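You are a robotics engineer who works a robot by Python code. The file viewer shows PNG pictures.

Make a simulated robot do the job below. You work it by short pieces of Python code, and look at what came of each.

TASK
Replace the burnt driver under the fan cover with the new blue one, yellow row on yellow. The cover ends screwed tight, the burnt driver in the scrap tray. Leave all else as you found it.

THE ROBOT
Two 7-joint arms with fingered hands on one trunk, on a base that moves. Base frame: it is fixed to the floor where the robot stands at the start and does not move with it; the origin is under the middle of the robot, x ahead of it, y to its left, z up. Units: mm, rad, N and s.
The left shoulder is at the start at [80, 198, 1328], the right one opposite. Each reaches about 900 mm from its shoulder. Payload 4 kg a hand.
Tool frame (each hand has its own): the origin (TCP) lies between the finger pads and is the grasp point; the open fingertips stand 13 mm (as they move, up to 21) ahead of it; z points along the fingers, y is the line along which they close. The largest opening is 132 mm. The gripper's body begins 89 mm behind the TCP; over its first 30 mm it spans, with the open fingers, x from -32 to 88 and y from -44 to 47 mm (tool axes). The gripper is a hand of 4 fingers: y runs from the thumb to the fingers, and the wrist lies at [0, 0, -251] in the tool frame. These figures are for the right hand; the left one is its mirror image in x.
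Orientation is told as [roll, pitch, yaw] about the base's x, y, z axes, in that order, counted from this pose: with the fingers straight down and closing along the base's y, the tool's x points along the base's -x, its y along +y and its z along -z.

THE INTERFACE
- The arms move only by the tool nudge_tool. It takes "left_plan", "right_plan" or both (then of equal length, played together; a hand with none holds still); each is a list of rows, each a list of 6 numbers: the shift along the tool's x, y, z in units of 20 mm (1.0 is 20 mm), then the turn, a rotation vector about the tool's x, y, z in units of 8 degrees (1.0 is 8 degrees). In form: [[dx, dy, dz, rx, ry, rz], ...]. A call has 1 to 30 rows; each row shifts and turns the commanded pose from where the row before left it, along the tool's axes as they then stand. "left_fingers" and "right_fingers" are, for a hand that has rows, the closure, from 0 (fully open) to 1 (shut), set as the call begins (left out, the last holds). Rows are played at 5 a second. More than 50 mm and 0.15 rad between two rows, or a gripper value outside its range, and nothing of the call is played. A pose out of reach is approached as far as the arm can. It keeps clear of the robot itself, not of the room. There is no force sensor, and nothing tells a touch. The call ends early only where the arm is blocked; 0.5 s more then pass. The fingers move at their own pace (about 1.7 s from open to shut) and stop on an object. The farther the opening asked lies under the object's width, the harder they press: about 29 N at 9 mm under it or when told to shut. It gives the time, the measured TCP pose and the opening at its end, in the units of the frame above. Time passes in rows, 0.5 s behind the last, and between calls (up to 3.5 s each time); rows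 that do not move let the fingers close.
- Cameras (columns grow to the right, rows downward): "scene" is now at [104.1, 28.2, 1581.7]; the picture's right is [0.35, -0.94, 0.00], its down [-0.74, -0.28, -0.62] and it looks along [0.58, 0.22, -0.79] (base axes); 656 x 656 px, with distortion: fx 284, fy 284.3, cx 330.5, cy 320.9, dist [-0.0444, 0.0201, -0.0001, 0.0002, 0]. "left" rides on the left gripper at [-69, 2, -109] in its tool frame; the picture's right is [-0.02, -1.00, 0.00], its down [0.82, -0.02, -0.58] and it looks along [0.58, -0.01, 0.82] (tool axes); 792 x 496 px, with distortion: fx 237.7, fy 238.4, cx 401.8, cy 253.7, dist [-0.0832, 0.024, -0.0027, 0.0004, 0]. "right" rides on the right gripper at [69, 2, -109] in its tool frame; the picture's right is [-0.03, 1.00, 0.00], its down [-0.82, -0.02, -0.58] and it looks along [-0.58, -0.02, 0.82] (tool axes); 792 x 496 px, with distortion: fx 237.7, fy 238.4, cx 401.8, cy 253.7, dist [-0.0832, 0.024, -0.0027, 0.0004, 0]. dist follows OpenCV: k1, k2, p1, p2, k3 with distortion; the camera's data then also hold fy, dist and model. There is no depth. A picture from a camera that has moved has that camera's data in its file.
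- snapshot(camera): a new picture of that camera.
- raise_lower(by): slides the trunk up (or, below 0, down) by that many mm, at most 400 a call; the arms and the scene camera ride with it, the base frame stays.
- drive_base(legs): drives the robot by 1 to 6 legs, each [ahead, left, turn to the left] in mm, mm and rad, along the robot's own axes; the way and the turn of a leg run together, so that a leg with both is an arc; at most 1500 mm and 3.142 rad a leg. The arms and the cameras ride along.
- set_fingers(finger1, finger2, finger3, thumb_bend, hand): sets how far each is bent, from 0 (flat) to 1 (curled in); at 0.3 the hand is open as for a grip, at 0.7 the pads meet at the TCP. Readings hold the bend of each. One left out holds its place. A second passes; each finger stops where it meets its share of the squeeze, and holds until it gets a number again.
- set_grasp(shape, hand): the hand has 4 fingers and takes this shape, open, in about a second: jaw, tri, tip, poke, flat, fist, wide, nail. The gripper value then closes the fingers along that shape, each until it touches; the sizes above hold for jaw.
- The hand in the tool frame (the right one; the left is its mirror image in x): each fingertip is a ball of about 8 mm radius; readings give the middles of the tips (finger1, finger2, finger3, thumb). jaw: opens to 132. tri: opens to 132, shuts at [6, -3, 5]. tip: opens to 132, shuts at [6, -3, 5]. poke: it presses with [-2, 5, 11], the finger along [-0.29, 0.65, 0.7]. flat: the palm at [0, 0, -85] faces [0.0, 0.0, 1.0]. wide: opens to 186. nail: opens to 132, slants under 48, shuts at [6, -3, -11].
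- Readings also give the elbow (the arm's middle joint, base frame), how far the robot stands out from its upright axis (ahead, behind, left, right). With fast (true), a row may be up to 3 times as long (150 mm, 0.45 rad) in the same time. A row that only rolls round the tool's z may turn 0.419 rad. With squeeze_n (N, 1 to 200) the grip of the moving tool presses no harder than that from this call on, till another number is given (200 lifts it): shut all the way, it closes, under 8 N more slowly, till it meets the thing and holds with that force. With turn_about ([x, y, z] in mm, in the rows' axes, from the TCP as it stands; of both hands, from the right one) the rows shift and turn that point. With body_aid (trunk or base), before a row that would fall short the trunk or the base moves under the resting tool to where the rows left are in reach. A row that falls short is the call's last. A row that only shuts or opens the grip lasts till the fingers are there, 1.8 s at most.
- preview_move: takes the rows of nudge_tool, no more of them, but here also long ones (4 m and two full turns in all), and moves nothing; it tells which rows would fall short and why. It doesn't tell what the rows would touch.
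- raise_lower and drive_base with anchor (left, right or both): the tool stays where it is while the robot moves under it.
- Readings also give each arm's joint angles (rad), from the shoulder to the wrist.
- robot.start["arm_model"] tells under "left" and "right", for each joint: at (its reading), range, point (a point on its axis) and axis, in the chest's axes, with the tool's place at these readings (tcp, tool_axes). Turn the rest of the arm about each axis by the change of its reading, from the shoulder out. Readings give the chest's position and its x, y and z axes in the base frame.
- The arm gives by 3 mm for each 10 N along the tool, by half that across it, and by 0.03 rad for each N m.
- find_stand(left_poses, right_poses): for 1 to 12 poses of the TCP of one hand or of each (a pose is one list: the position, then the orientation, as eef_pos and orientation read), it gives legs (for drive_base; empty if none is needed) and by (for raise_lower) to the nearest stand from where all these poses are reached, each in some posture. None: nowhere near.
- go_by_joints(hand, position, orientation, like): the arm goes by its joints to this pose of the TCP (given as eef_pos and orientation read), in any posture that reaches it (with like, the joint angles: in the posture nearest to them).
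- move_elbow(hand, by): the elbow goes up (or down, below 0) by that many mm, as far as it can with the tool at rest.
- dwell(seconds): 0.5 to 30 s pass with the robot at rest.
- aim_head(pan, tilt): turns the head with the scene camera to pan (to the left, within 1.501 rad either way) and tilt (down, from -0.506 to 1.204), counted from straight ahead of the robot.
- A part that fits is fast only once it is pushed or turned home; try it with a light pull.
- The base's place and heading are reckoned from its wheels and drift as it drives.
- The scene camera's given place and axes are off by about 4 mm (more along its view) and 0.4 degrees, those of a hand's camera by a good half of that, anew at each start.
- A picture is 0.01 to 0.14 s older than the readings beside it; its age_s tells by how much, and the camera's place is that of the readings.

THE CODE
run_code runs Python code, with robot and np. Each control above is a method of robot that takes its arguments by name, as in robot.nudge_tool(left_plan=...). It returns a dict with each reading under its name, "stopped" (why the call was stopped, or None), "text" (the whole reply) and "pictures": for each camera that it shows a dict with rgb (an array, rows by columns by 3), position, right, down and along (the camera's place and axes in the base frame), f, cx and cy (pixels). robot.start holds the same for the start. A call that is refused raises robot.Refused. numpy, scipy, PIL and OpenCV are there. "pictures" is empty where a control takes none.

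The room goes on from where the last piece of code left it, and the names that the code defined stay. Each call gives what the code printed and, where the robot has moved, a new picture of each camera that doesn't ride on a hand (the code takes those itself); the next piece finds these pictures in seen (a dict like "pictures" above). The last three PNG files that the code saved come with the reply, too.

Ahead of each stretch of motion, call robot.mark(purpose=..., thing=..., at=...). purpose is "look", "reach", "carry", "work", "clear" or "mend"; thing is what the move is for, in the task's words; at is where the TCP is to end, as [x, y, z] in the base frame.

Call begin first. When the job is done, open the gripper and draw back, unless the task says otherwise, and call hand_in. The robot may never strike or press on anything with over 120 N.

Request:
begin()

```text
The code runs in /workdir/runs/start0.
clock: 0.0
left_eef_pos: [354.9, 393.4, 945.5]
left_orientation: [0.001, 0.0, 0.001]
left_grip_width: 131.9
left_shape: jaw
left_bend: [0.3, 0.3, 0.3, 0.3]
left_fingertips: [[-18.1, 74.8, 5.1], [17.7, 74.4, 4.3], [18.1, -73.8, 5.0], [-17.6, -74.0, 5.0]]
left_joint angles: [0.621, -0.71, 1.548, 1.122, 1.033, -2.564, 1.983]
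left_elbow: [110.7, 222.4, 1114.6]
right_eef_pos: [501.7, 0.8, 938.8]
right_orientation: [-0.001, 0.001, 0.0]
right_grip_width: 132.0
right_shape: jaw
right_bend: [0.3, 0.3, 0.3, 0.3]
right_fingertips: [[17.5, 74.0, 4.3], [-17.8, 74.2, 5.6], [-18.3, -73.1, 5.2], [18.3, -73.6, 5.0]]
right_joint angles: [-0.44, 0.162, 0.693, 1.204, 1.847, 2.861, 0.717]
right_elbow: [239.7, -119.8, 1079.2]
trunk travel left (down, up): [-737.0, 103.0]
robot x, y, heading: [1.5, 1.6, 0.001]
stands out: [563.0, 275.0, 477.0, 287.0]
chest position: [2.6, 1.4, 1327.7]
chest axes: [[1.0, 0.0, -0.0018], [0.0, 1.0, -0.0009], [0.0018, 0.0009, 1.0]]
head pan, tilt: [0.36, 0.901]
at 0 s; pictures: scene
```

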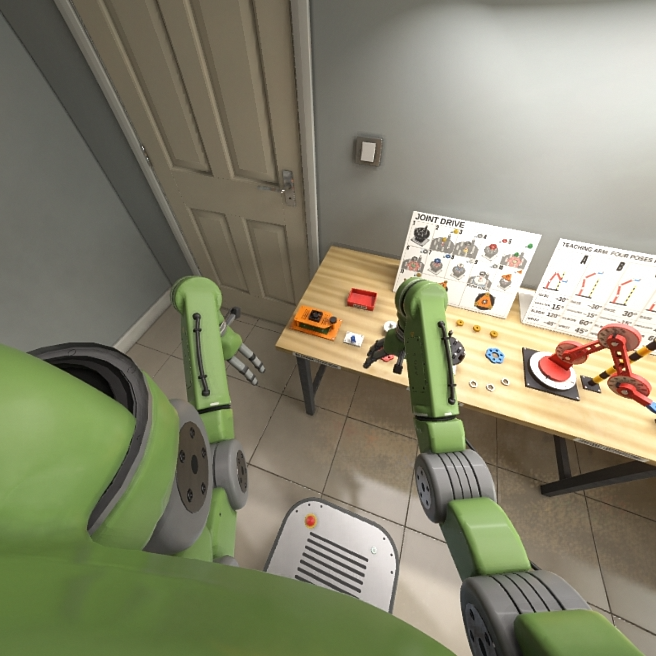

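```python
from PIL import Image
import cv2, json
print(robot.start.keys())
print({k:v for k,v in robot.start['pictures']['scene'].items() if k!='rgb'})
print(robot.start['arm_model'])
def crop(pic, box, scale, name):
    im=Image.fromarray(pic['rgb'] if isinstance(pic,dict) else pic).crop(box)
    im=im.resize((int(im.width*scale),int(im.height*scale)),Image.BICUBIC); im.save(name)
s=robot.start['pictures']['scene']
crop(s,(270,260,430,380),6,'a.png')
L=robot.snapshot(camera='left')['pictures']['left']; R=robot.snapshot(camera='right')['pictures']['right']
Image.fromarray(L['rgb']).save('b.png'); Image.fromarray(R['rgb']).save('c.png')
print({k:v for k,v in R.items() if k!='rgb'})
```

```text
dict_keys(['stopped', 'text', 'clock', 'left_eef_pos', 'left_orientation', 'left_grip_width', 'left_shape', 'left_bend', 'left_fingertips', 'left_joint angles', 'left_elbow', 'right_eef_pos', 'right_orientation', 'right_grip_width', 'right_shape', 'right_bend', 'right_fingertips', 'right_joint angles', 'right_elbow', 'trunk travel left (down, up)', 'robot x, y, heading', 'stands out', 'chest position', 'chest axes', 'head pan, tilt', 'pictures', 'arm_model'])
{'position': array([ 104.1,   28.2, 1581.7]), 'right': array([ 3.517e-01, -9.361e-01,  2.000e-04]), 'down': array([-0.7351, -0.2764, -0.619 ]), 'along': array([ 0.5795,  0.2176, -0.7854]), 'f': 284.0, 'cx': 330.5, 'cy': 320.9, 'fy': 284.3, 'dist': array([-0.0444,  0.0201, -0.0001,  0.0002,  0.    ]), 'model': 'radial', 'age_s': 0.026}
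{'left': {'at': [0.62099, -0.71035, 1.54793, 1.12242, 1.03411, -2.56354, 1.98357], 'range': [[-1.8675, 1.8675], [-1.15192, 2.16421], [-0.45379, 1.65806], [0.03491, 2.56563], [-2.86234, 2.86234], [-2.86234, 2.86234], [-3.00197, 3.00197]], 'point': [[77.5, 196.3, 100.5], [77.6, 196.3, 0.5], [-11.2, 132.7, -127.1], [110.1, 219.4, -212.4], [194.6, 280.0, -208.5], [350.6, 391.6, -129.4], [350.8, 391.7, -199.4]], 'axis': [[-0.0018, -0.0009, 1.0], [0.5818, -0.8133, 0.0003], [0.5818, -0.8133, 0.0003], [0.5818, -0.8133, 0.0003], [-0.7518, -0.538, -0.3812], [-0.3493, -0.7941, 0.4974], [-0.0029, -0.0022, 1.0]], 'slides': [False, False, False, False, False, False, False], 'tcp': [351.4, 392.1, -380.7], 'tool_axes': [[-1.0, 0.0006, -0.0029], [0.0006, 1.0, 0.0022], [0.0029, 0.0022, -1.0]]}, 'right': {'at': [-0.44052, 0.16284, 0.69359, 1.2048, 1.84691, 2.85972, 0.71681], 'range': [[-1.8675, 1.8675], [-1.15192, 2.16421], [-0.45379, 1.65806], [0.03491, 2.56563], [-2.86234, 2.86234], [-2.86234, 2.86234], [-3.00197, 3.00197]], 'point': [[77.5, -198.8, 100.1], [77.6, -198.7, 0.1], [102.6, -187.0, -165.6], [238.8, -122.7, -248.1], [332.1, -78.8, -233.7], [497.5, -0.8, -135.6], [497.6, -0.8, -205.6]], 'axis': [[0.0018, 0.0009, -1.0], [0.4263, -0.9046, -0.0001], [0.4263, -0.9046, -0.0001], [0.4263, -0.9046, -0.0001], [0.7971, 0.3757, 0.4727], [0.6543, 0.5694, -0.4977], [0.0028, 0.0012, -1.0]], 'slides': [False, False, False, False, False, False, False], 'tcp': [498.2, -0.6, -386.9], 'tool_axes': [[-1.0, 0.0, -0.0028], [0.0, 1.0, 0.0011], [0.0028, 0.0012, -1.0]]}}
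{'position': array([ 433.5,    2.1, 1049.6]), 'right': array([2.600e-02, 9.997e-01, 5.000e-04]), 'down': array([ 0.8161, -0.0215,  0.5775]), 'along': array([ 0.5773, -0.0146, -0.8165]), 'f': 237.7, 'cx': 401.8, 'cy': 253.7, 'fy': 238.4, 'dist': array([-0.0832,  0.024 , -0.0027,  0.0004,  0.    ]), 'model': 'radial', 'age_s': 0.022}
at 0 s; pictures: a.png, b.png, c.png
```

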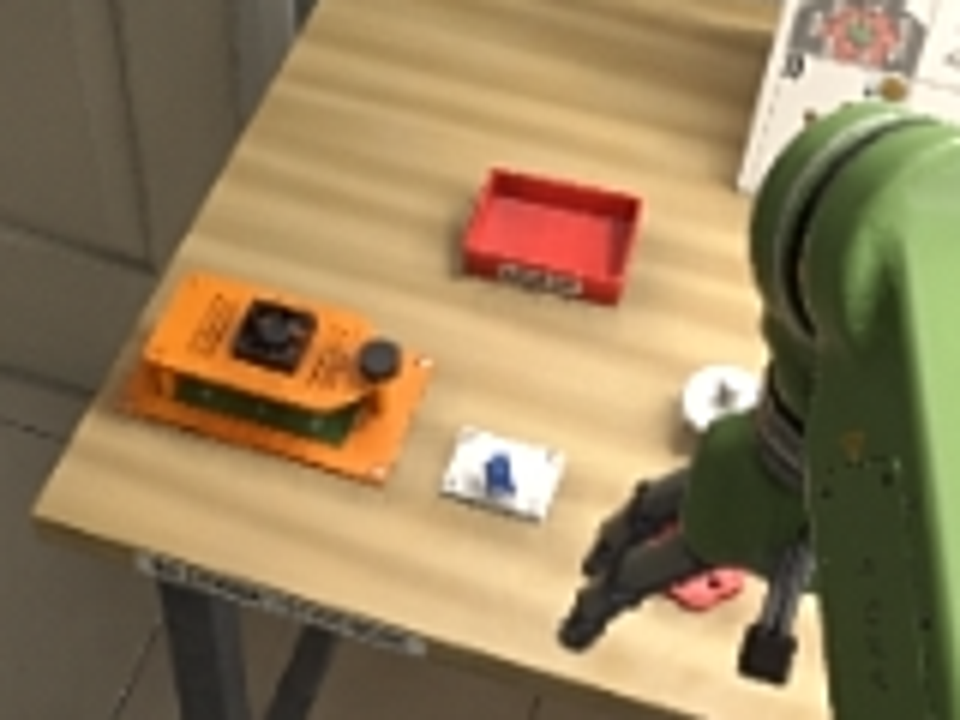

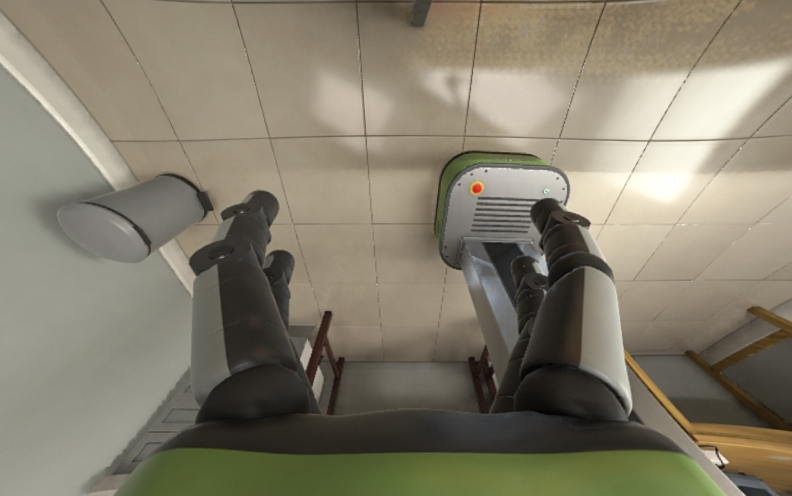

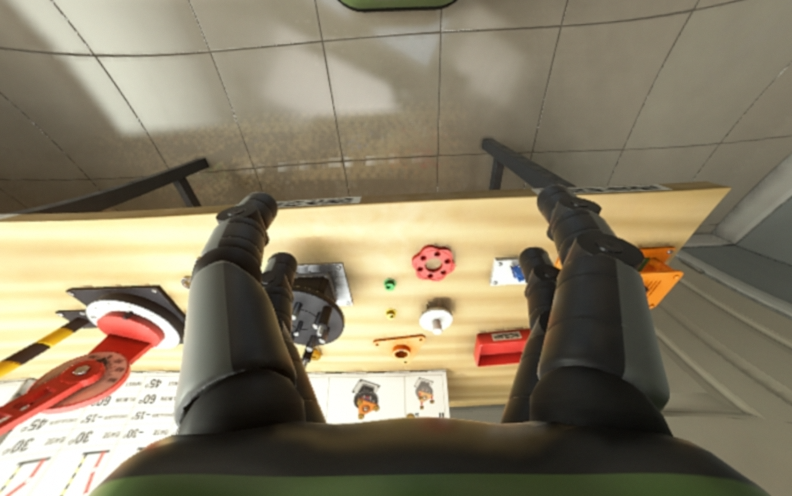

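```python
from scipy.spatial.transform import Rotation as Rot
def KD(p):
    return np.array([[p['f'],0,p['cx']],[0,p.get('fy',p['f']),p['cy']],[0,0,1.]]), np.array(p['dist'],float)
def Rc(p): 
    M=np.array([p['right'],p['down'],p['along']],float).T
    U,S,Vt=np.linalg.svd(M); return U@Vt
def ray(p,uv):
    K,D=KD(p)
    x=cv2.undistortPointsIter(np.array([[uv]],float),K,D,None,None,(3,100,1e-9))[0,0]
    d=Rc(p)@np.array([x[0],x[1],1.]); return np.array(p['position'],float), d/np.linalg.norm(d)
def onz(p,uv,z):
    o,d=ray(p,uv); return o+d*(z-o[2])/d[2]
def proj(p,X):
    K,D=KD(p); X=np.atleast_2d(np.array(X,float))
    c=(X-np.array(p['position']))@Rc(p)
    return cv2.projectPoints(c,np.zeros(3),np.zeros(3),K,D)[0][:,0]
def tri(*obs):
    A=np.zeros((3,3));b=np.zeros(3);rs=[]
    for p,uv in obs:
        o,d=ray(p,uv);M=np.eye(3)-np.outer(d,d);A+=M;b+=M@o;rs.append((o,M))
    X=np.linalg.solve(A,b); return X,[round(float(np.linalg.norm(M@(X-o))),1) for o,M in rs]
np.set_printoptions(precision=2,suppress=True,linewidth=150)
S0=s;R0=R
def sc(x,y): return (270+(x+.5)/6-.5,260+(y+.5)/6-.5)
print('corner',tri((S0,sc(33,515)),(R0,(731,187))))
print('pad fr',tri((S0,sc(543,520)),(R0,(494,258))))
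print('pad br',tri((S0,sc(565,452)),(R0,(490,285))))
print('tray fr top',tri((S0,sc(622,275)),(R0,(477,336))))
crop(R0,(440,170,750,400),3.5,'a.png')
```

```text
corner (array([529.1 , 384.29, 791.34]), [3.3, 3.3])
pad fr (array([613.4 , 115.85, 806.78]), [1.5, 1.5])
pad br (array([655.12, 116.72, 813.42]), [0.6, 0.6])
tray fr top (array([810.59, 127.84, 788.22]), [4.1, 4.1])
at 0 s; pictures: a.png
```

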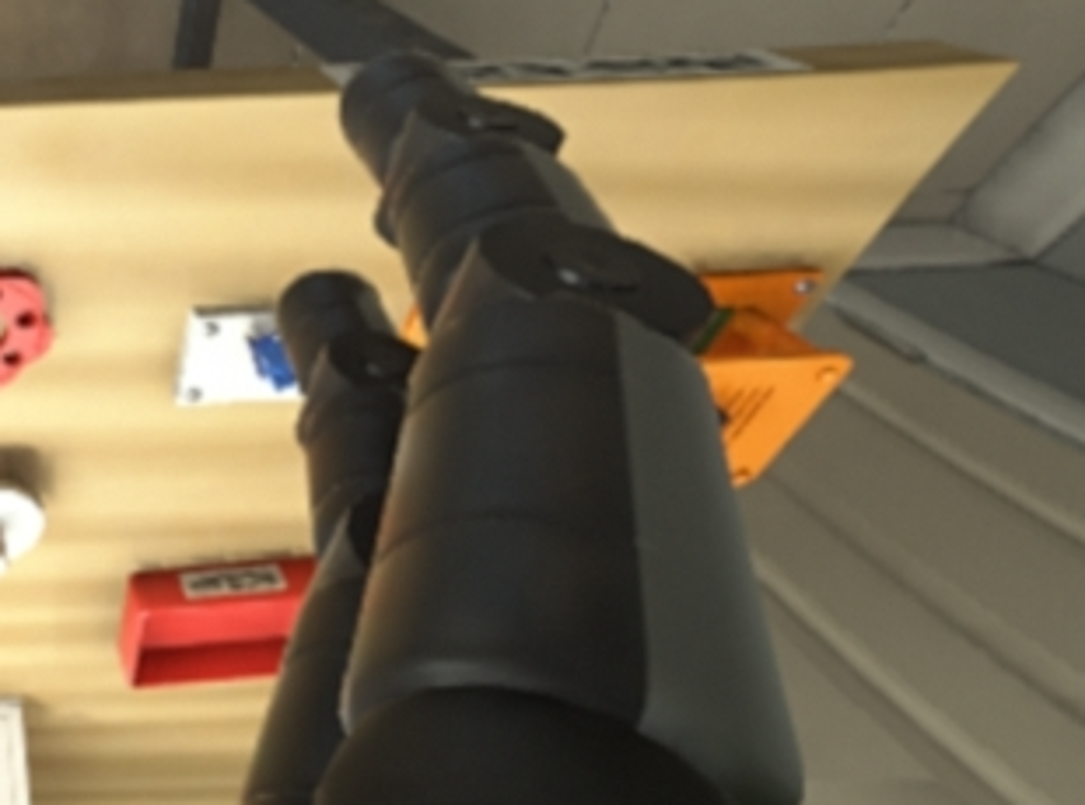

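```python
for n,uv,z in [('corner',(33,515),795),('edge r',(700,720),795),('base fl',(115,405),799),('base fr',(387,482),799),('base br',(435,358),799),('cover fl',(142,357),845),('cover bl',(190,272),845),('knob',(378,360),860),('fan',(275,330),855),('pad fl',(441,492),800),('pad fr',(543,520),800),('pad br',(565,452),800),('new',(498,470),815),('tray',(552,230),800)]:
    print(n,onz(S0,sc(*uv),z))
print('cover fl',tri((S0,sc(142,357)),(R0,(440+851/3.5,170+361/3.5))))
print('base fl',tri((S0,sc(115,405)),(R0,(440+825/3.5,170+270/3.5))))
crop(S0,(280,280,380,380),9,'a.png')
```

```text
corner [523.46 381.5  795.  ]
edge r [531.67   7.49 795.  ]
base fl [605.47 370.44 799.  ]
base fr [610.35 205.49 799.  ]
base br [702.93 209.42 799.  ]
cover fl [611.32 350.83 845.  ]
cover bl [677.9  351.71 845.  ]
knob [644.09 223.72 860.  ]
fan [647.65 285.72 855.  ]
pad fl [613.92 175.03 800.  ]
pad fr [616.1  116.85 800.  ]
pad br [664.05 118.53 800.  ]
new [628.81 147.73 815.  ]
tray [824.38 174.29 800.  ]
cover fl (array([623.55, 356.23, 833.31]), [3.5, 3.5])
base fl (array([609.02, 371.31, 797.97]), [2.4, 2.4])
at 0 s; pictures: a.png
```

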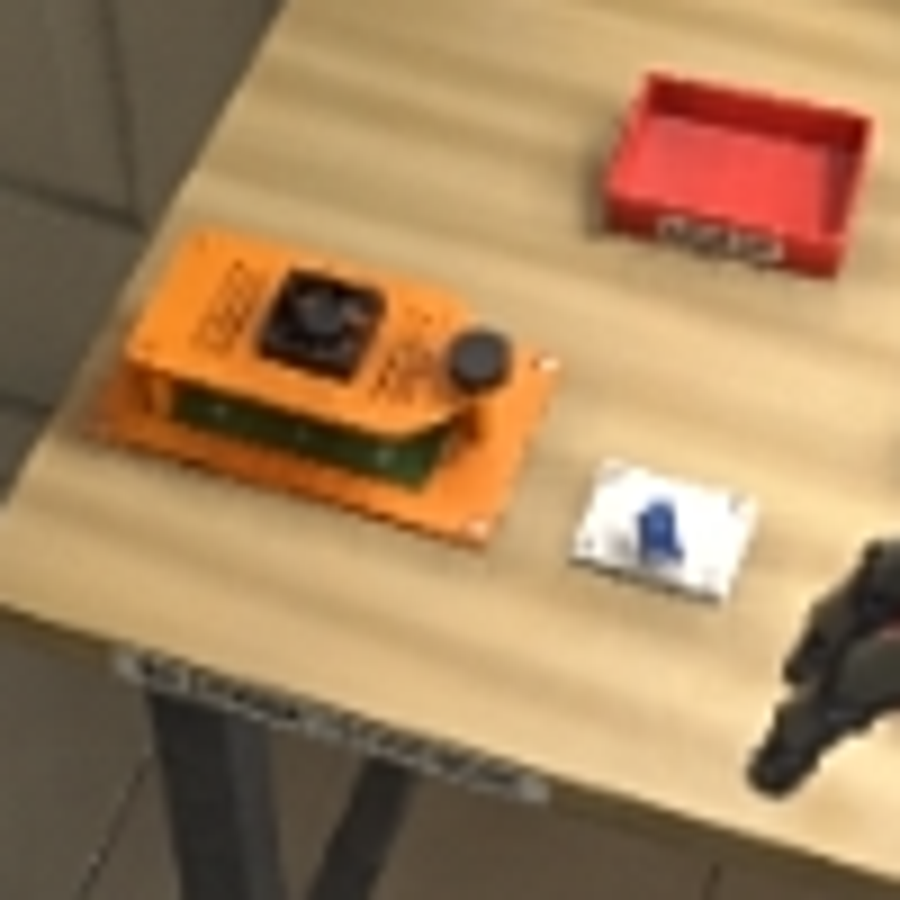

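```python
robot.mark(purpose="reach",thing="fan cover screw",at=[652,261,939])
r=robot.drive_base(legs=[[150,260,0]])
print(r['text'])
R1=robot.snapshot(camera='right')['pictures']['right']
S1=robot.snapshot(camera='scene')['pictures']['scene']
crop(R1,(0,0,792,496),1.5,'a.png')
crop(R1,(250,80,570,340),3.5,'b.png')
```

```text
clock: 2.7
left_eef_pos: [506.4, 654.3, 945.8]
left_orientation: [0.0, 0.004, -0.005]
left_grip_width: 131.9
left_shape: jaw
left_bend: [0.3, 0.3, 0.3, 0.3]
left_fingertips: [[-18.1, 74.8, 5.1], [17.7, 74.4, 4.3], [18.1, -73.8, 5.0], [-17.6, -74.0, 5.0]]
left_joint angles: [0.621, -0.71, 1.55, 1.121, 1.035, -2.566, 1.984]
left_elbow: [261.8, 480.5, 1115.8]
right_eef_pos: [653.0, 260.9, 939.9]
right_orientation: [-0.003, 0.002, -0.002]
right_grip_width: 132.0
right_shape: jaw
right_bend: [0.3, 0.3, 0.3, 0.3]
right_fingertips: [[17.5, 74.0, 4.3], [-17.8, 74.2, 5.6], [-18.3, -73.1, 5.2], [18.3, -73.6, 5.0]]
right_joint angles: [-0.44, 0.162, 0.7, 1.201, 1.843, 2.862, 0.714]
right_elbow: [390.4, 137.9, 1082.3]
trunk travel left (down, up): [-737.0, 103.0]
robot x, y, heading: [152.9, 263.1, -0.003]
stands out: [563.0, 275.0, 478.0, 286.0]
chest position: [153.0, 263.0, 1328.2]
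chest axes: [[1.0, -0.0029, -0.0021], [0.0029, 1.0, -0.0016], [0.0021, 0.0016, 1.0]]
head pan, tilt: [0.36, 0.901]
at 3 s; pictures: scene, a.png, b.png
```

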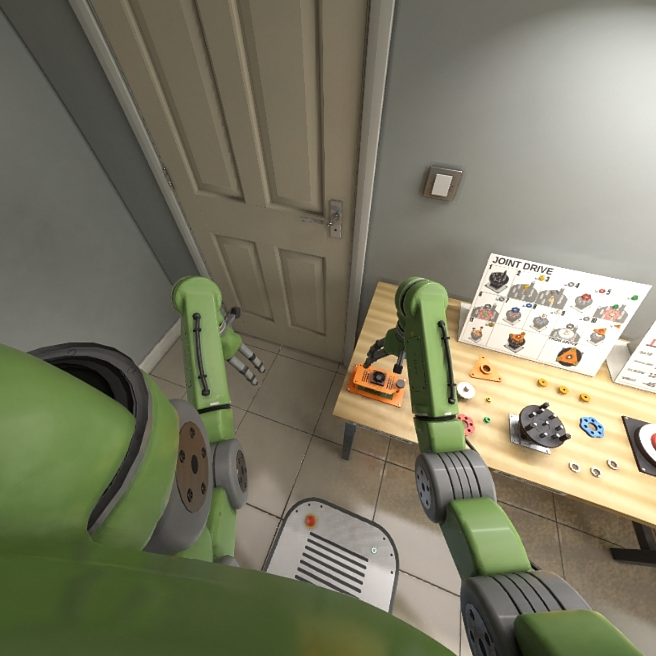

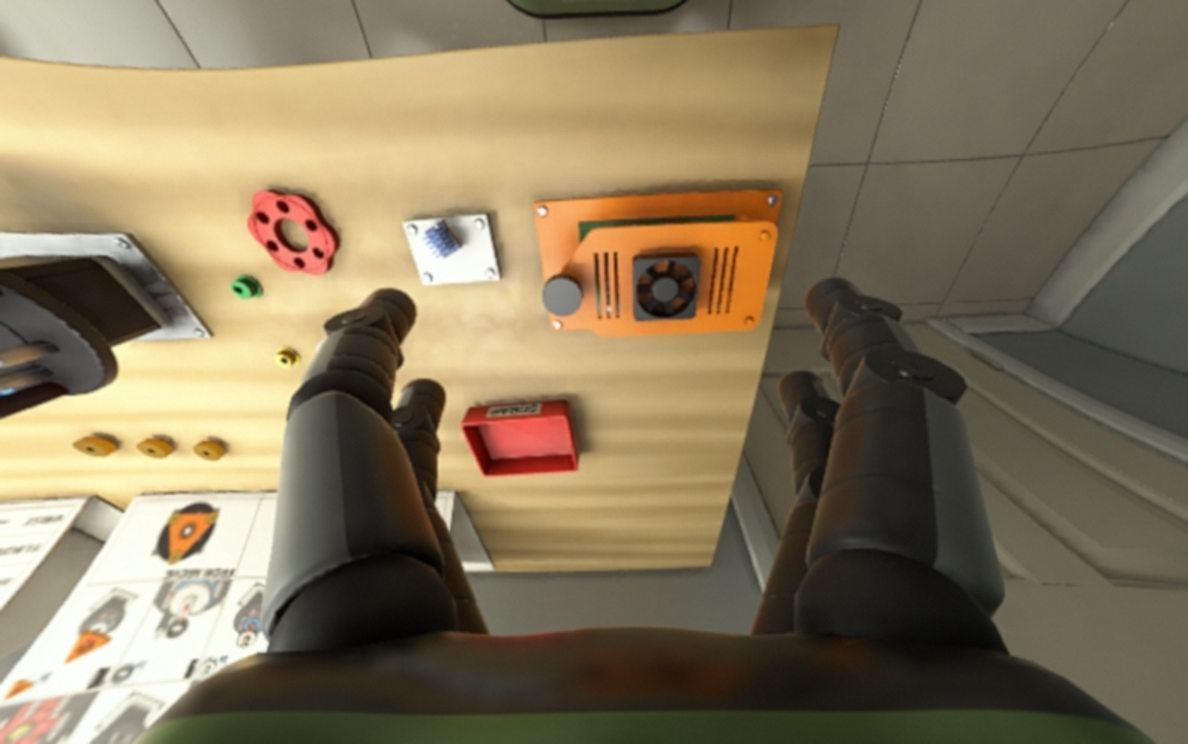

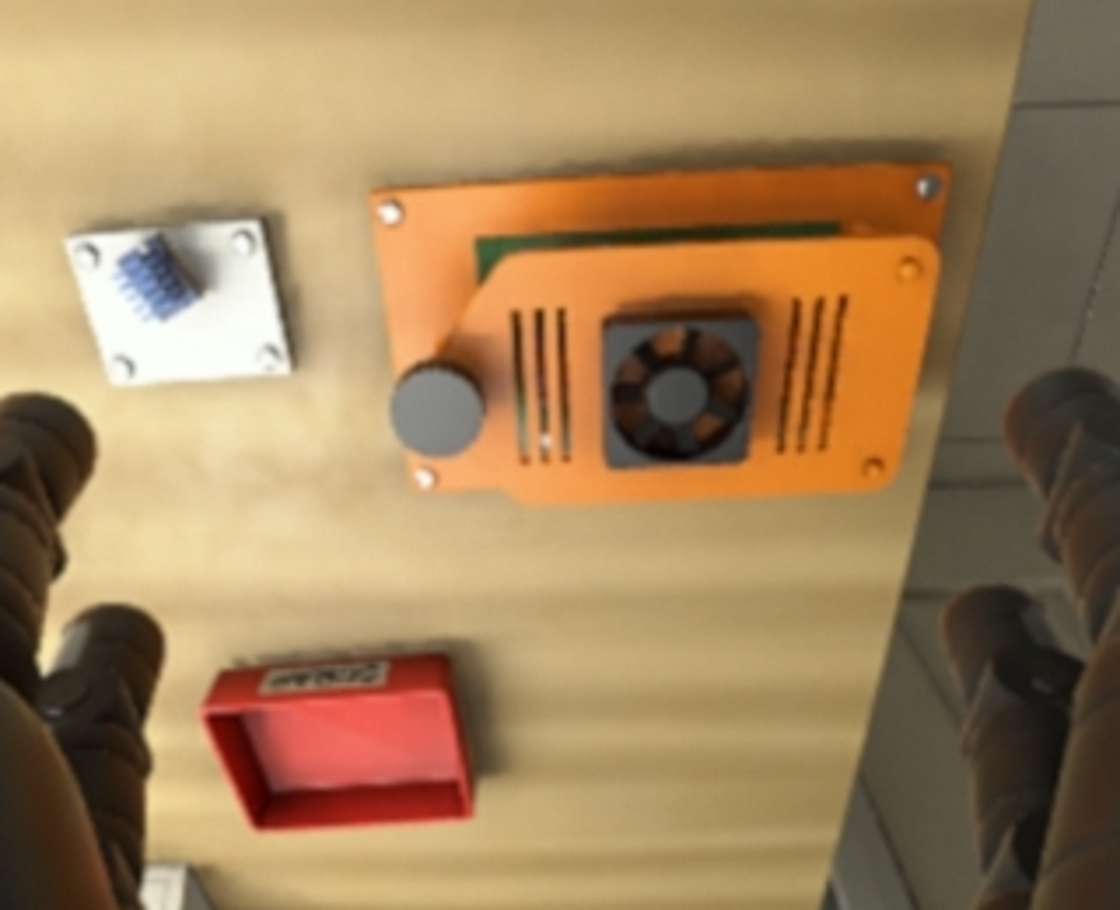

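```python
from PIL import ImageDraw
def snap(cam,n=6):
    ps=[robot.snapshot(camera=cam)['pictures'][cam] for i in range(n)]
    p=dict(ps[-1]); p['rgb']=np.clip(np.mean([q['rgb'].astype(float) for q in ps],0)+.5,0,255).astype(np.uint8); return p
def gcrop(pic,box,scale,name,step=10,pts=None,gamma=1.0,lines=None):
    a=pic['rgb']
    if gamma!=1: a=(255*(a/255.)**gamma).astype(np.uint8)
    im=Image.fromarray(a).crop(box); im=im.resize((int(im.width*scale),int(im.height*scale)),Image.LANCZOS)
    d=ImageDraw.Draw(im)
    f=lambda u,v:((u-box[0]+.5)*scale-.5,(v-box[1]+.5)*scale-.5)
    for u in range((box[0]//step+1)*step,box[2],step):
        x=f(u,0)[0]; d.line([(x,0),(x,8)],fill=(0,255,255)); d.text((x+2,8),str(u),fill=(0,255,255))
    for v in range((box[1]//step+1)*step,box[3],step):
        y=f(0,v)[1]; d.line([(0,y),(8,y)],fill=(0,255,255)); d.text((10,y-5),str(v),fill=(0,255,255))
    if pts is not None:
        for u,v in pts:
            x,y=f(u,v); d.line([(x-4,y),(x+4,y)],fill=(255,0,255)); d.line([(x,y-4),(x,y+4)],fill=(255,0,255))
    if lines is not None:
        for l in lines:
            d.line([f(u,v) for u,v in l],fill=(0,255,0))
    im.save(name)
    return lambda x,y:(box[0]+(x+.5)/scale-.5,box[1]+(y+.5)/scale-.5)
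R1=snap('right'); S1=snap('scene')
g1=gcrop(R1,(345,115,535,235),6,'a.png')
g2=gcrop(R1,(260,130,340,200),12,'b.png')
g3=gcrop(S1,(335,350,425,420),11,'c.png')
```

```text
at 3 s; pictures: a.png, b.png, c.png
```

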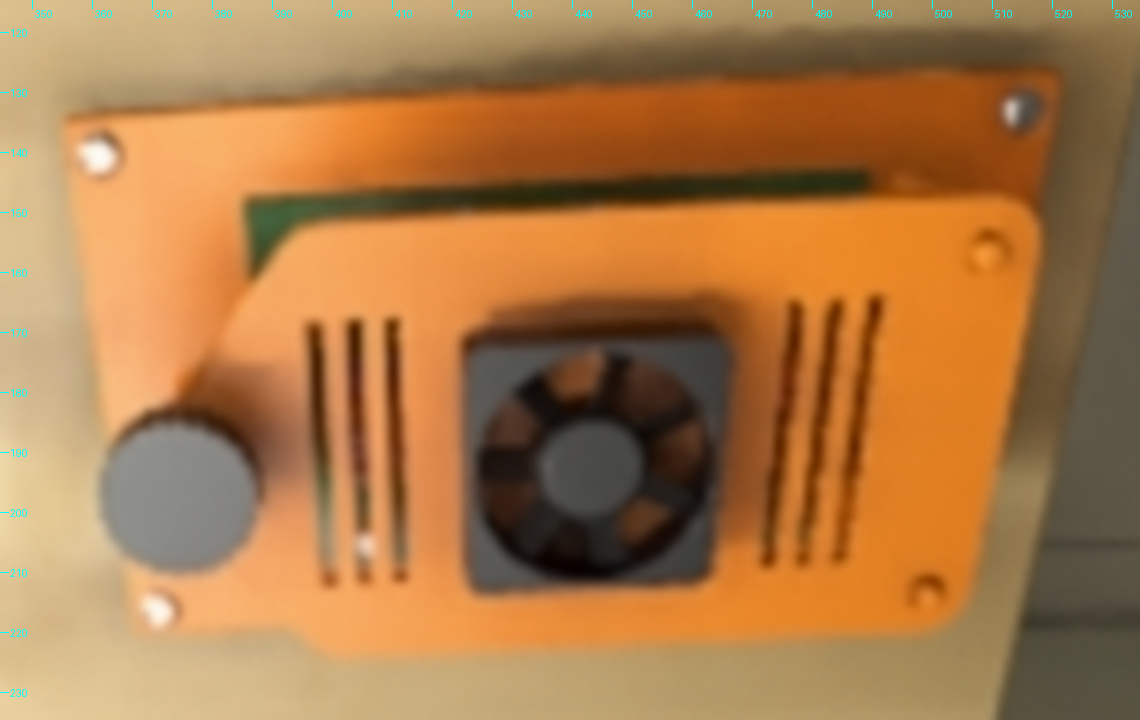

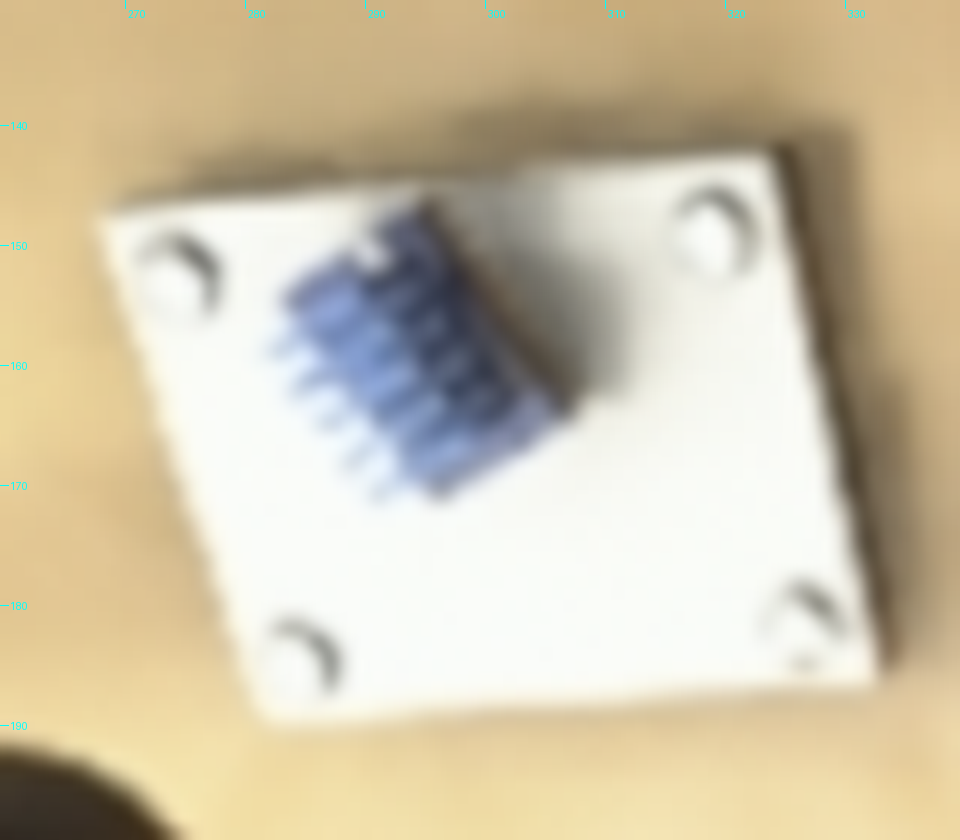

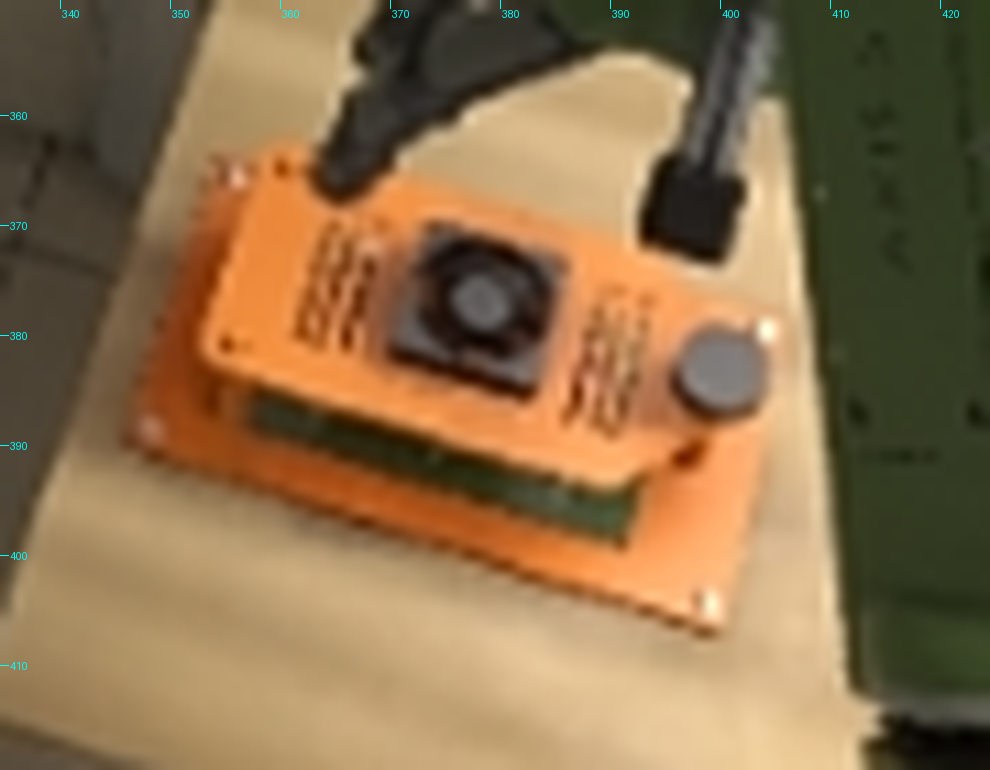

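```python
def g0(x,y): return (280+(x+.5)/9-.5,280+(y+.5)/9-.5)
for n,a,b,c in [('knob',(180,497),(722,372),(480,358)),('fan',(591,468),(481,301),(322,312)),('pinF',(988,250),(228,343),(148,349)),('pinB',(927,592),(285,167),(203,241)),('scr fr',(99,155),(708,604),(477,527)),('scr br',(158,610),(766,328),(546,363)),('scr fl',(1021,110),(150,430),(100,428))]:
    print(n,tri((R1,g1(*a)),(S1,g3(*b))),tri((R1,g1(*a)),(S0,g0(*c))),tri((R1,g1(*a)),(S1,g3(*b)),(S0,g0(*c))))
print(tri((R1,g2(95,215)),(R0,(440+190/3.5,170+311/3.5))),tri((R1,g2(262,725)),(R0,(440+177/3.5,170+405/3.5))))
print(tri((R1,g2(180,275)),(R0,(440+211/3.5,170+329/3.5))),tri((R1,g2(300,660)),(R0,(440+194/3.5,170+395/3.5))))
print(tri((R1,(837/1.5,26/1.5)),(R0,(731,187))))
```

```text
knob (array([688.17, 225.51, 787.66]), [1.4, 1.4]) (array([672.2 , 232.27, 825.08]), [0.6, 0.6]) (array([669.18, 230.49, 828.15]), [2.9, 3.8, 1.2])
fan (array([660.62, 294.47, 841.22]), [3.4, 3.4]) (array([669.77, 298.08, 826.34]), [1.5, 1.5]) (array([663.53, 294.54, 835.24]), [3.8, 3.2, 1.0])
pinF (array([631.98, 353.77, 829.85]), [3.4, 3.4]) (array([637.4 , 358.48, 817.5 ]), [2.8, 2.8]) (array([633.47, 354.38, 824.19]), [4.5, 2.7, 1.9])
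pinB (array([683.31, 352.96, 838.18]), [3.1, 3.1]) (array([698.34, 362.57, 813.24]), [2.4, 2.4]) (array([686.53, 354.25, 830.33]), [4.4, 2.4, 2.1])
scr fr (array([628.89, 213.83, 770.65]), [1.9, 1.9]) (array([626.91, 217.22, 781.08]), [0.3, 0.3]) (array([625.72, 215.76, 782.02]), [2.0, 3.0, 1.1])
scr br (array([745.26, 209.08, 718.77]), [0.2, 0.2]) (array([715.27, 219.24, 777.68]), [1.1, 1.1]) (array([711.86, 217.63, 781.47]), [2.9, 3.4, 1.3])
scr fl (array([617.87, 369.39, 794.15]), [3.9, 3.9]) (array([623.18, 377.15, 776.13]), [2.9, 2.9]) (array([619.11, 371.08, 785.9 ]), [5.2, 3.5, 2.6])
(array([626.18, 122.18, 794.59]), [0.4, 0.4]) (array([670.82, 124.92, 798.68]), [0.3, 0.3])
(array([631.03, 130.22, 799.22]), [0.2, 0.2]) (array([664.8 , 130.67, 799.3 ]), [0.4, 0.4])
(array([534.21, 392.01, 787.78]), [0.5, 0.5])
at 3 s; pictures: none, as the robot has not moved
```

```python
R00=np.diag([-1.,1,-1])
def Rm(o): return Rot.from_euler('xyz',o).as_matrix()@R00
def ori(R): return Rot.from_matrix(R@R00).as_euler('xyz')
st={'last':r}
cmd={h:(np.array(r[h+'_eef_pos'],float),Rm(r[h+'_orientation'])) for h in ('left','right')}
def rows_from(p,R,poses):
    rows=[]
    for q,Q in poses:
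        rows.append(list(R.T@(q-p)/20)+list(Rot.from_matrix(R.T@Q).as_rotvec()/np.radians(8)))
        p,R=q,Q
    return rows
def seg(p,R,q,Q,step=30,astep=0.14,n=None,rv=None):
    if rv is None: rv=Rot.from_matrix(Q@R.T).as_rotvec()
    rv=np.array(rv,float)
    if n is None: n=int(max(1,np.ceil(np.linalg.norm(q-p)/step),np.ceil(np.linalg.norm(rv)/astep)))
    return [(p+(q-p)*i/n,Rot.from_rotvec(rv*i/n).as_matrix()@R) for i in range(1,n+1)]
def path(h,wps,start=None):
    p,R=start or cmd[h]; out=[]
    for w in wps:
        q=np.array(w[0],float); Q=R if w[1] is None else (w[1] if np.shape(w[1])==(3,3) else Rm(w[1]))
        kw=w[2] if len(w)>2 else {}
        out+=seg(p,R,q,Q,**kw); p,R=out[-1]
    return out
def show(r,hs=('right',)):
    print('t',r['clock'],'stopped',r['stopped'])
    for h in hs:
        print(h,r[h+'_eef_pos'],r[h+'_orientation'],'w',r[h+'_grip_width'],'bend',r[h+'_bend'],'\n tips',r[h+'_fingertips'],'\n q',r[h+'_joint angles'],'elbow',r[h+'_elbow'],'\n cmd',cmd[h][0],np.round(ori(cmd[h][1]),3).tolist())
def play(left=None,right=None,lf=None,rf=None,quiet=False,**kw):
    P={'left':left,'right':right}; P={k:list(v) for k,v in P.items() if v}
    n=max(len(v) for v in P.values())
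    for k in P: P[k]+= [P[k][-1]]*(n-len(P[k]))
    for i in range(0,n,30):
        a=dict(kw)
        for k in P:
            a[k+'_plan']=[[float(x) for x in row] for row in rows_from(*cmd[k],P[k][i:i+30])]
        if i==0:
            if lf is not None: a['left_fingers']=lf
            if rf is not None: a['right_fingers']=rf
        r=robot.nudge_tool(**a); st['last']=r
        for k in P: cmd[k]=P[k][i:i+30][-1]
        if r['stopped']: 
            print('STOPPED',r['text']); break
    if not quiet: show(r,tuple(P))
    return r
def preview(h,poses):
    return robot.preview_move(**{h+'_plan':[[float(x) for x in row] for row in rows_from(*cmd[h],poses)]})['text']
views={}
def view(name,cam='right',n=6):
    p=snap(cam,n); l=st['last']
    if cam!='scene': p['tcp']=np.array(l[cam+'_eef_pos']); p['R']=Rm(l[cam+'_orientation']); p['tips']=np.array(l[cam+'_fingertips'])
    p['cam']=cam; views[name]=p; return p
R1=view('R1')
P=path('right',[([668,231,897],[0,0,-1.55])])
print(preview('right',P))
robot.mark(purpose="reach",thing="fan cover screw",at=[668,231,897])
r=play(right=P,rf=0.6)
R2=view('R2')
gcrop(R2,(0,0,792,496),1.5,'a.png',50)
```

```text
every row is in reach
right fingertips at the last pose, as now bent (base frame): [[740.0, 249.0, 892.0], [741.0, 213.0, 892.0], [593.0, 210.0, 892.0], [592.0, 246.0, 892.0]]
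t 6.2 stopped None
right [667.4, 231.4, 898.0] [0.001, -0.003, -1.548] w 52.6 bend [0.54, 0.54, 0.54, 0.54] 
 tips [[18.1, 33.2, 4.7], [-18.2, 34.0, 4.9], [-18.2, -34.1, 4.8], [19.0, -34.9, 4.6]] 
 q [-0.37, 0.278, 0.33, 1.379, 2.054, 2.625, 2.402] elbow [390.8, 127.2, 1057.7] 
 cmd [668. 231. 897.] [0.0, 0.0, -1.55]
at 6 s; pictures: scene, a.png
```

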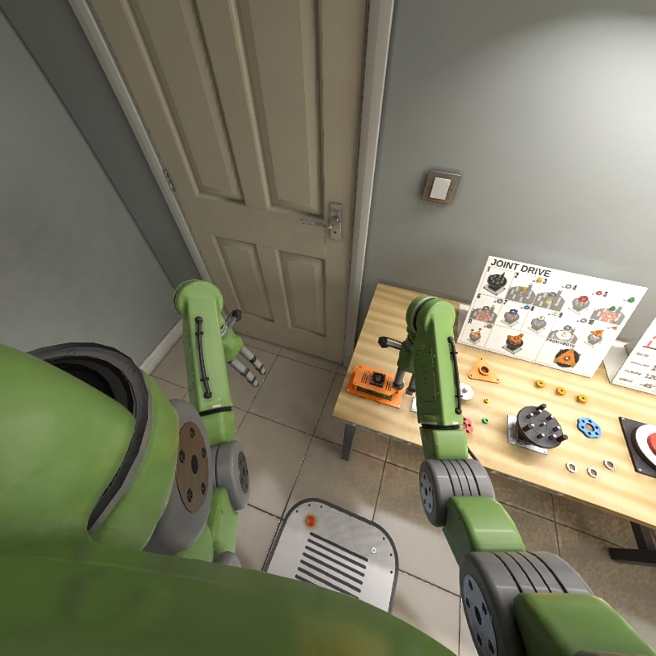

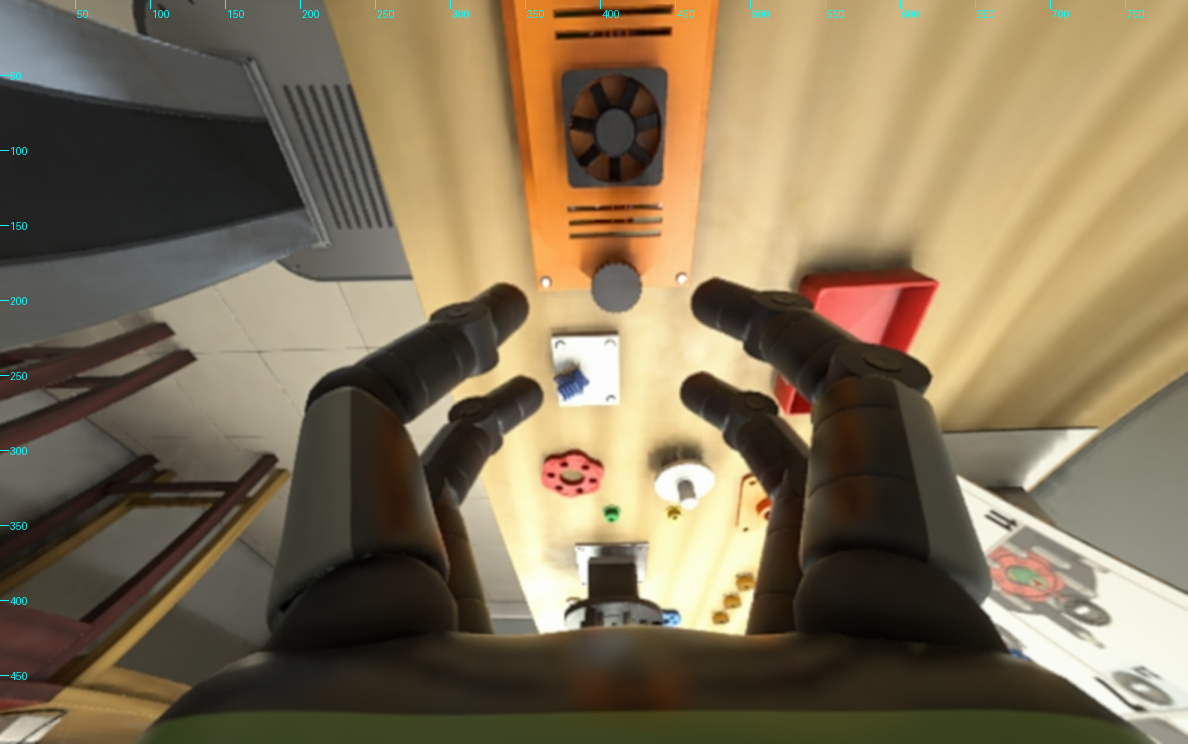

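```python
g4=gcrop(R2,(340,30,490,220),5.5,'a.png')
g5=gcrop(R2,(355,210,425,280),12,'b.png')
for n in ('R1','R2'):
    p=views[n]; print(p['R'].T@(p['position']-p['tcp']), (p['R'].T@Rc(p)).round(4).tolist())
```

```text
[  69.62    0.43 -109.36] [[-0.0267, -0.816, -0.5775], [0.9996, -0.0227, -0.014], [-0.0017, -0.5776, 0.8163]]
[  64.96    1.3  -109.39] [[-0.0267, -0.8169, -0.5762], [0.9996, -0.0231, -0.0137], [-0.0021, -0.5764, 0.8172]]
at 6 s; pictures: a.png, b.png
```

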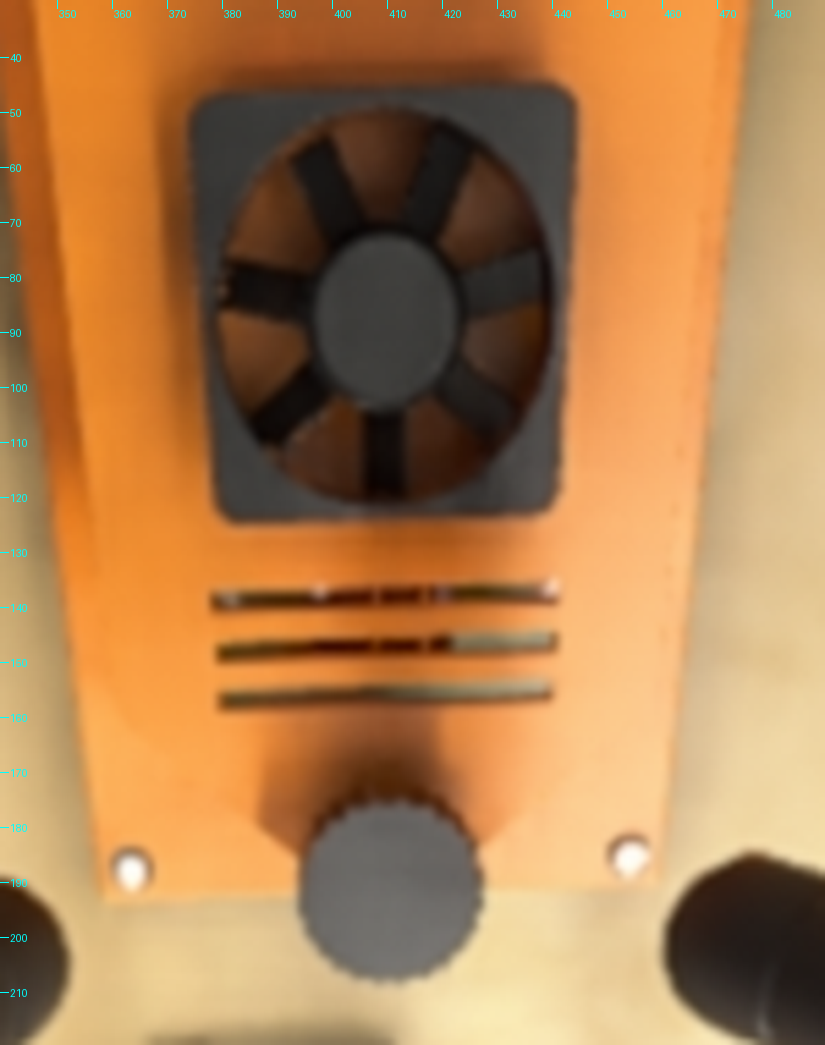

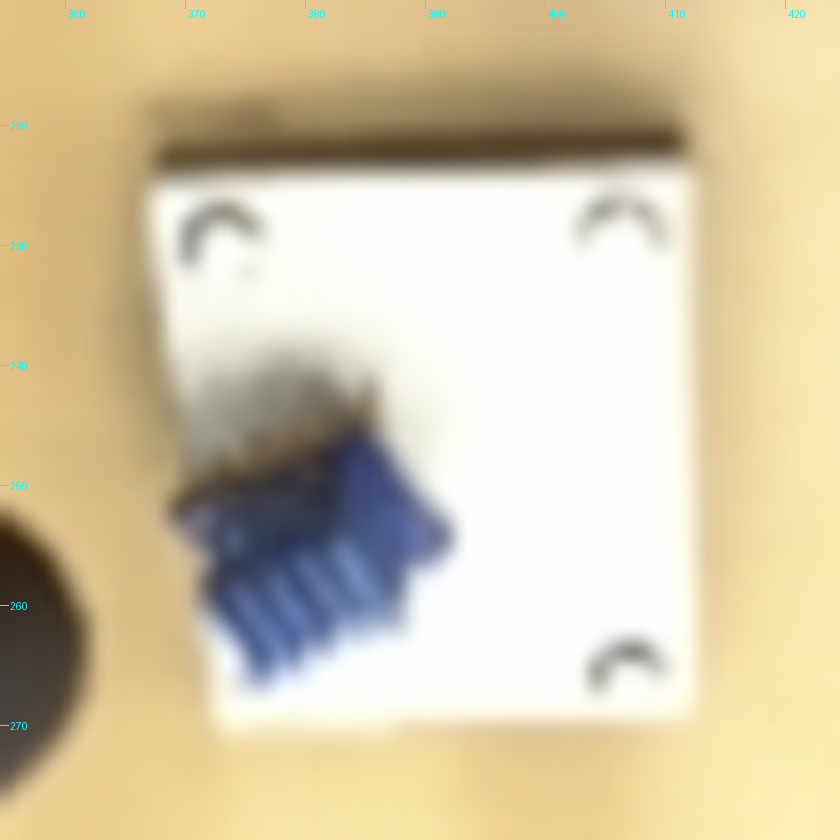

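```python
for i in range(3):
    s=robot.snapshot(camera='right'); print(s['text']); print(s['pictures']['right']['position'],s['pictures']['right']['along'])
print(R2['position'],R2['along'])
print(r['text'])
```

```text
taken
[ 667.1  296.7 1007.2] [ 0.   -0.58 -0.82]
taken
[ 667.1  296.7 1007.2] [ 0.   -0.58 -0.82]
taken
[ 667.1  296.7 1007.2] [ 0.   -0.58 -0.82]
[ 667.1  296.7 1007.2] [ 0.   -0.58 -0.82]
clock: 6.2
left_eef_pos: [506.1, 654.5, 944.3]
left_orientation: [0.001, 0.004, -0.005]
left_grip_width: 131.9
left_shape: jaw
left_bend: [0.3, 0.3, 0.3, 0.3]
left_fingertips: [[-18.1, 74.8, 5.1], [17.7, 74.4, 4.3], [18.1, -73.8, 5.0], [-17.6, -74.0, 5.0]]
left_joint angles: [0.621, -0.684, 1.484, 1.157, 1.03, -2.557, 1.979]
left_elbow: [262.0, 480.2, 1115.1]
right_eef_pos: [667.4, 231.4, 898.0]
right_orientation: [0.001, -0.003, -1.548]
right_grip_width: 52.6
right_shape: jaw
right_bend: [0.54, 0.54, 0.54, 0.54]
right_fingertips: [[18.1, 33.2, 4.7], [-18.2, 34.0, 4.9], [-18.2, -34.1, 4.8], [19.0, -34.9, 4.6]]
right_joint angles: [-0.37, 0.278, 0.33, 1.379, 2.054, 2.625, 2.402]
right_elbow: [390.8, 127.2, 1057.7]
right joints allow a turn about the tool's z of: [0.698, -5.76]
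trunk travel left (down, up): [-737.0, 103.0]
robot x, y, heading: [152.9, 263.0, -0.003]
stands out: [584.0, 275.0, 477.0, 284.0]
chest position: [152.5, 262.2, 1337.7]
chest axes: [[1.0, -0.003, -0.0018], [0.003, 1.0, -0.0008], [0.0018, 0.0008, 1.0]]
head pan, tilt: [0.36, 0.901]
at 6 s; pictures: none, as the robot has not moved
```

```python
r=robot.dwell(seconds=0.5); st['last']=r; show(r); print(r['chest position'],r['chest axes'])
R2b=view('R2b'); p=R2b
print(p['position'],p['R'].T@(p['position']-p['tcp']))
a=cv2.cvtColor(R2['rgb'],cv2.COLOR_RGB2GRAY)[20:200,330:460].astype(np.float32); b=cv2.cvtColor(R2b['rgb'],cv2.COLOR_RGB2GRAY)[20:200,330:460].astype(np.float32)
print(cv2.phaseCorrelate(a,b))
for n,a,b in [('knob',(180,497),(391,891)),('fan',(591,468),(386,320)),('scr fr',(99,155),(132,869)),('scr br',(158,610),(630,857))]:
    print(n,tri((R1,g1(*a)),(R2,g4(*b))),tri((R1,g1(*a)),(R2b,g4(*b))))
```

```text
t 6.7 stopped None
right [667.5, 231.5, 897.8] [0.001, -0.003, -1.548] w 52.6 bend [0.54, 0.54, 0.54, 0.54] 
 tips [[18.1, 33.2, 4.7], [-18.2, 34.0, 4.9], [-18.2, -34.1, 4.8], [19.0, -34.9, 4.6]] 
 q [-0.37, 0.279, 0.33, 1.379, 2.054, 2.625, 2.402] elbow [390.8, 127.2, 1057.7] 
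 cmd [668. 231. 897.] [0.0, 0.0, -1.55]
[152.6, 262.3, 1337.7] [[1.0, -0.003, -0.0019], [0.003, 1.0, -0.0009], [0.0019, 0.0008, 1.0]]
[ 667.3  296.9 1007. ] [  65.06    1.4  -109.39]
((0.4611592512250837, 0.032737784641284406), 0.9794596938145014)
knob (array([673.26, 230.44, 827.16]), [2.1, 2.1]) (array([673.38, 230.43, 826.77]), [2.0, 2.0])
fan (array([672.3 , 299.12, 819.66]), [1.6, 1.6]) (array([672.38, 299.2 , 819.41]), [1.5, 1.5])
scr fr (array([628.44, 215.16, 775.8 ]), [1.6, 1.6]) (array([628.48, 215.13, 775.47]), [1.6, 1.6])
scr br (array([718.97, 216.76, 774.87]), [1.7, 1.7]) (array([719.1 , 216.76, 774.52]), [1.7, 1.7])
at 7 s; pictures: scene
```

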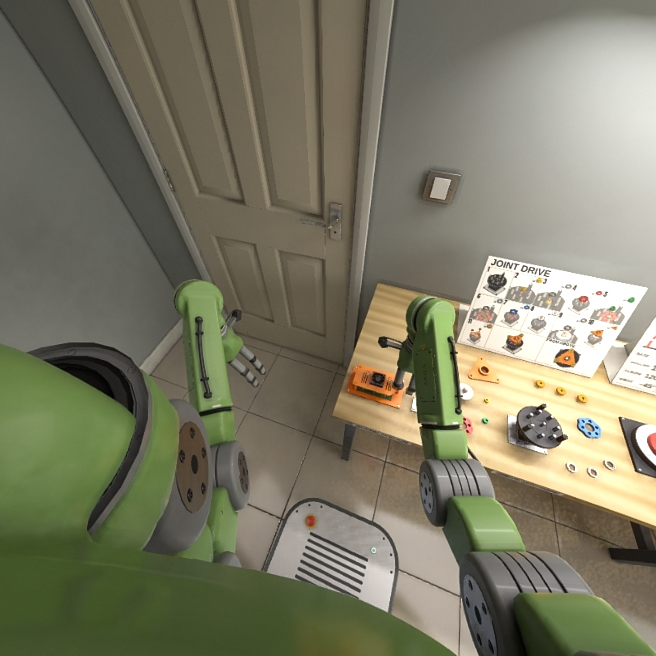

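```python
def orth(M):
    U,S,Vt=np.linalg.svd(M); return U@Vt
MT={'right':(np.array([69.,2,-109]),orth(R1['R'].T@Rc(R1)+R2['R'].T@Rc(R2)))}
def viatcp(p,mount=None):
    t,M=mount or MT[p['cam']]
    q=dict(p); q['position']=p['tcp']+p['R']@t; C=p['R']@M
    q['right'],q['down'],q['along']=C.T; return q
A,B=viatcp(R1),viatcp(R2)
for n,a,b in [('knob',(180,497),(391,891)),('fan',(591,468),(386,320)),('scr fr',(99,155),(132,869)),('scr br',(158,610),(630,857))]:
    print(n,tri((A,g1(*a)),(B,g4(*b))))
def fk(h,q,r):
    m=robot.start['arm_model'][h]; p=np.array(m['tcp']); R=np.array(m['tool_axes']).T
    for j in range(6,-1,-1):
        a=np.array(m['axis'][j]); a/=np.linalg.norm(a); T=Rot.from_rotvec(a*(q[j]-m['at'][j])).as_matrix(); o=np.array(m['point'][j])
        p=o+T@(p-o); R=T@R
    C=np.array(r['chest axes']).T
    return np.array(r['chest position'])+C@p, C@R
p_,R_=fk('right',r['right_joint angles'],r); print(p_,ori(R_))
p_,R_=fk('right',robot.start['right_joint angles'],robot.start); print(p_,ori(R_))
tips=R2['tcp']+R2['tips']@R2['R'].T
gcrop(R2,(290,170,520,300),5,'a.png',pts=list(proj(B,tips))+list(proj(R2,tips)))
print(proj(B,tips),proj(R2,tips))
```

```text
knob (array([674.43, 232.33, 823.49]), [1.2, 1.2])
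fan (array([673.38, 302.12, 816.46]), [0.5, 0.5])
scr fr (array([628.88, 217.04, 772.23]), [0.7, 0.7])
scr br (array([721.12, 218.26, 769.67]), [1.0, 1.0])
[665.07 229.97 898.57] [ 0.   -0.   -1.55]
[499.5    0.22 939.03] [ 0.  0. -0.]
[[464.43 205.53]
 [458.27 261.53]
 [345.92 264.15]
 [332.84 207.43]] [[466.51 197.98]
 [460.03 255.86]
 [346.05 258.57]
 [332.87 199.94]]
at 7 s; pictures: a.png
```

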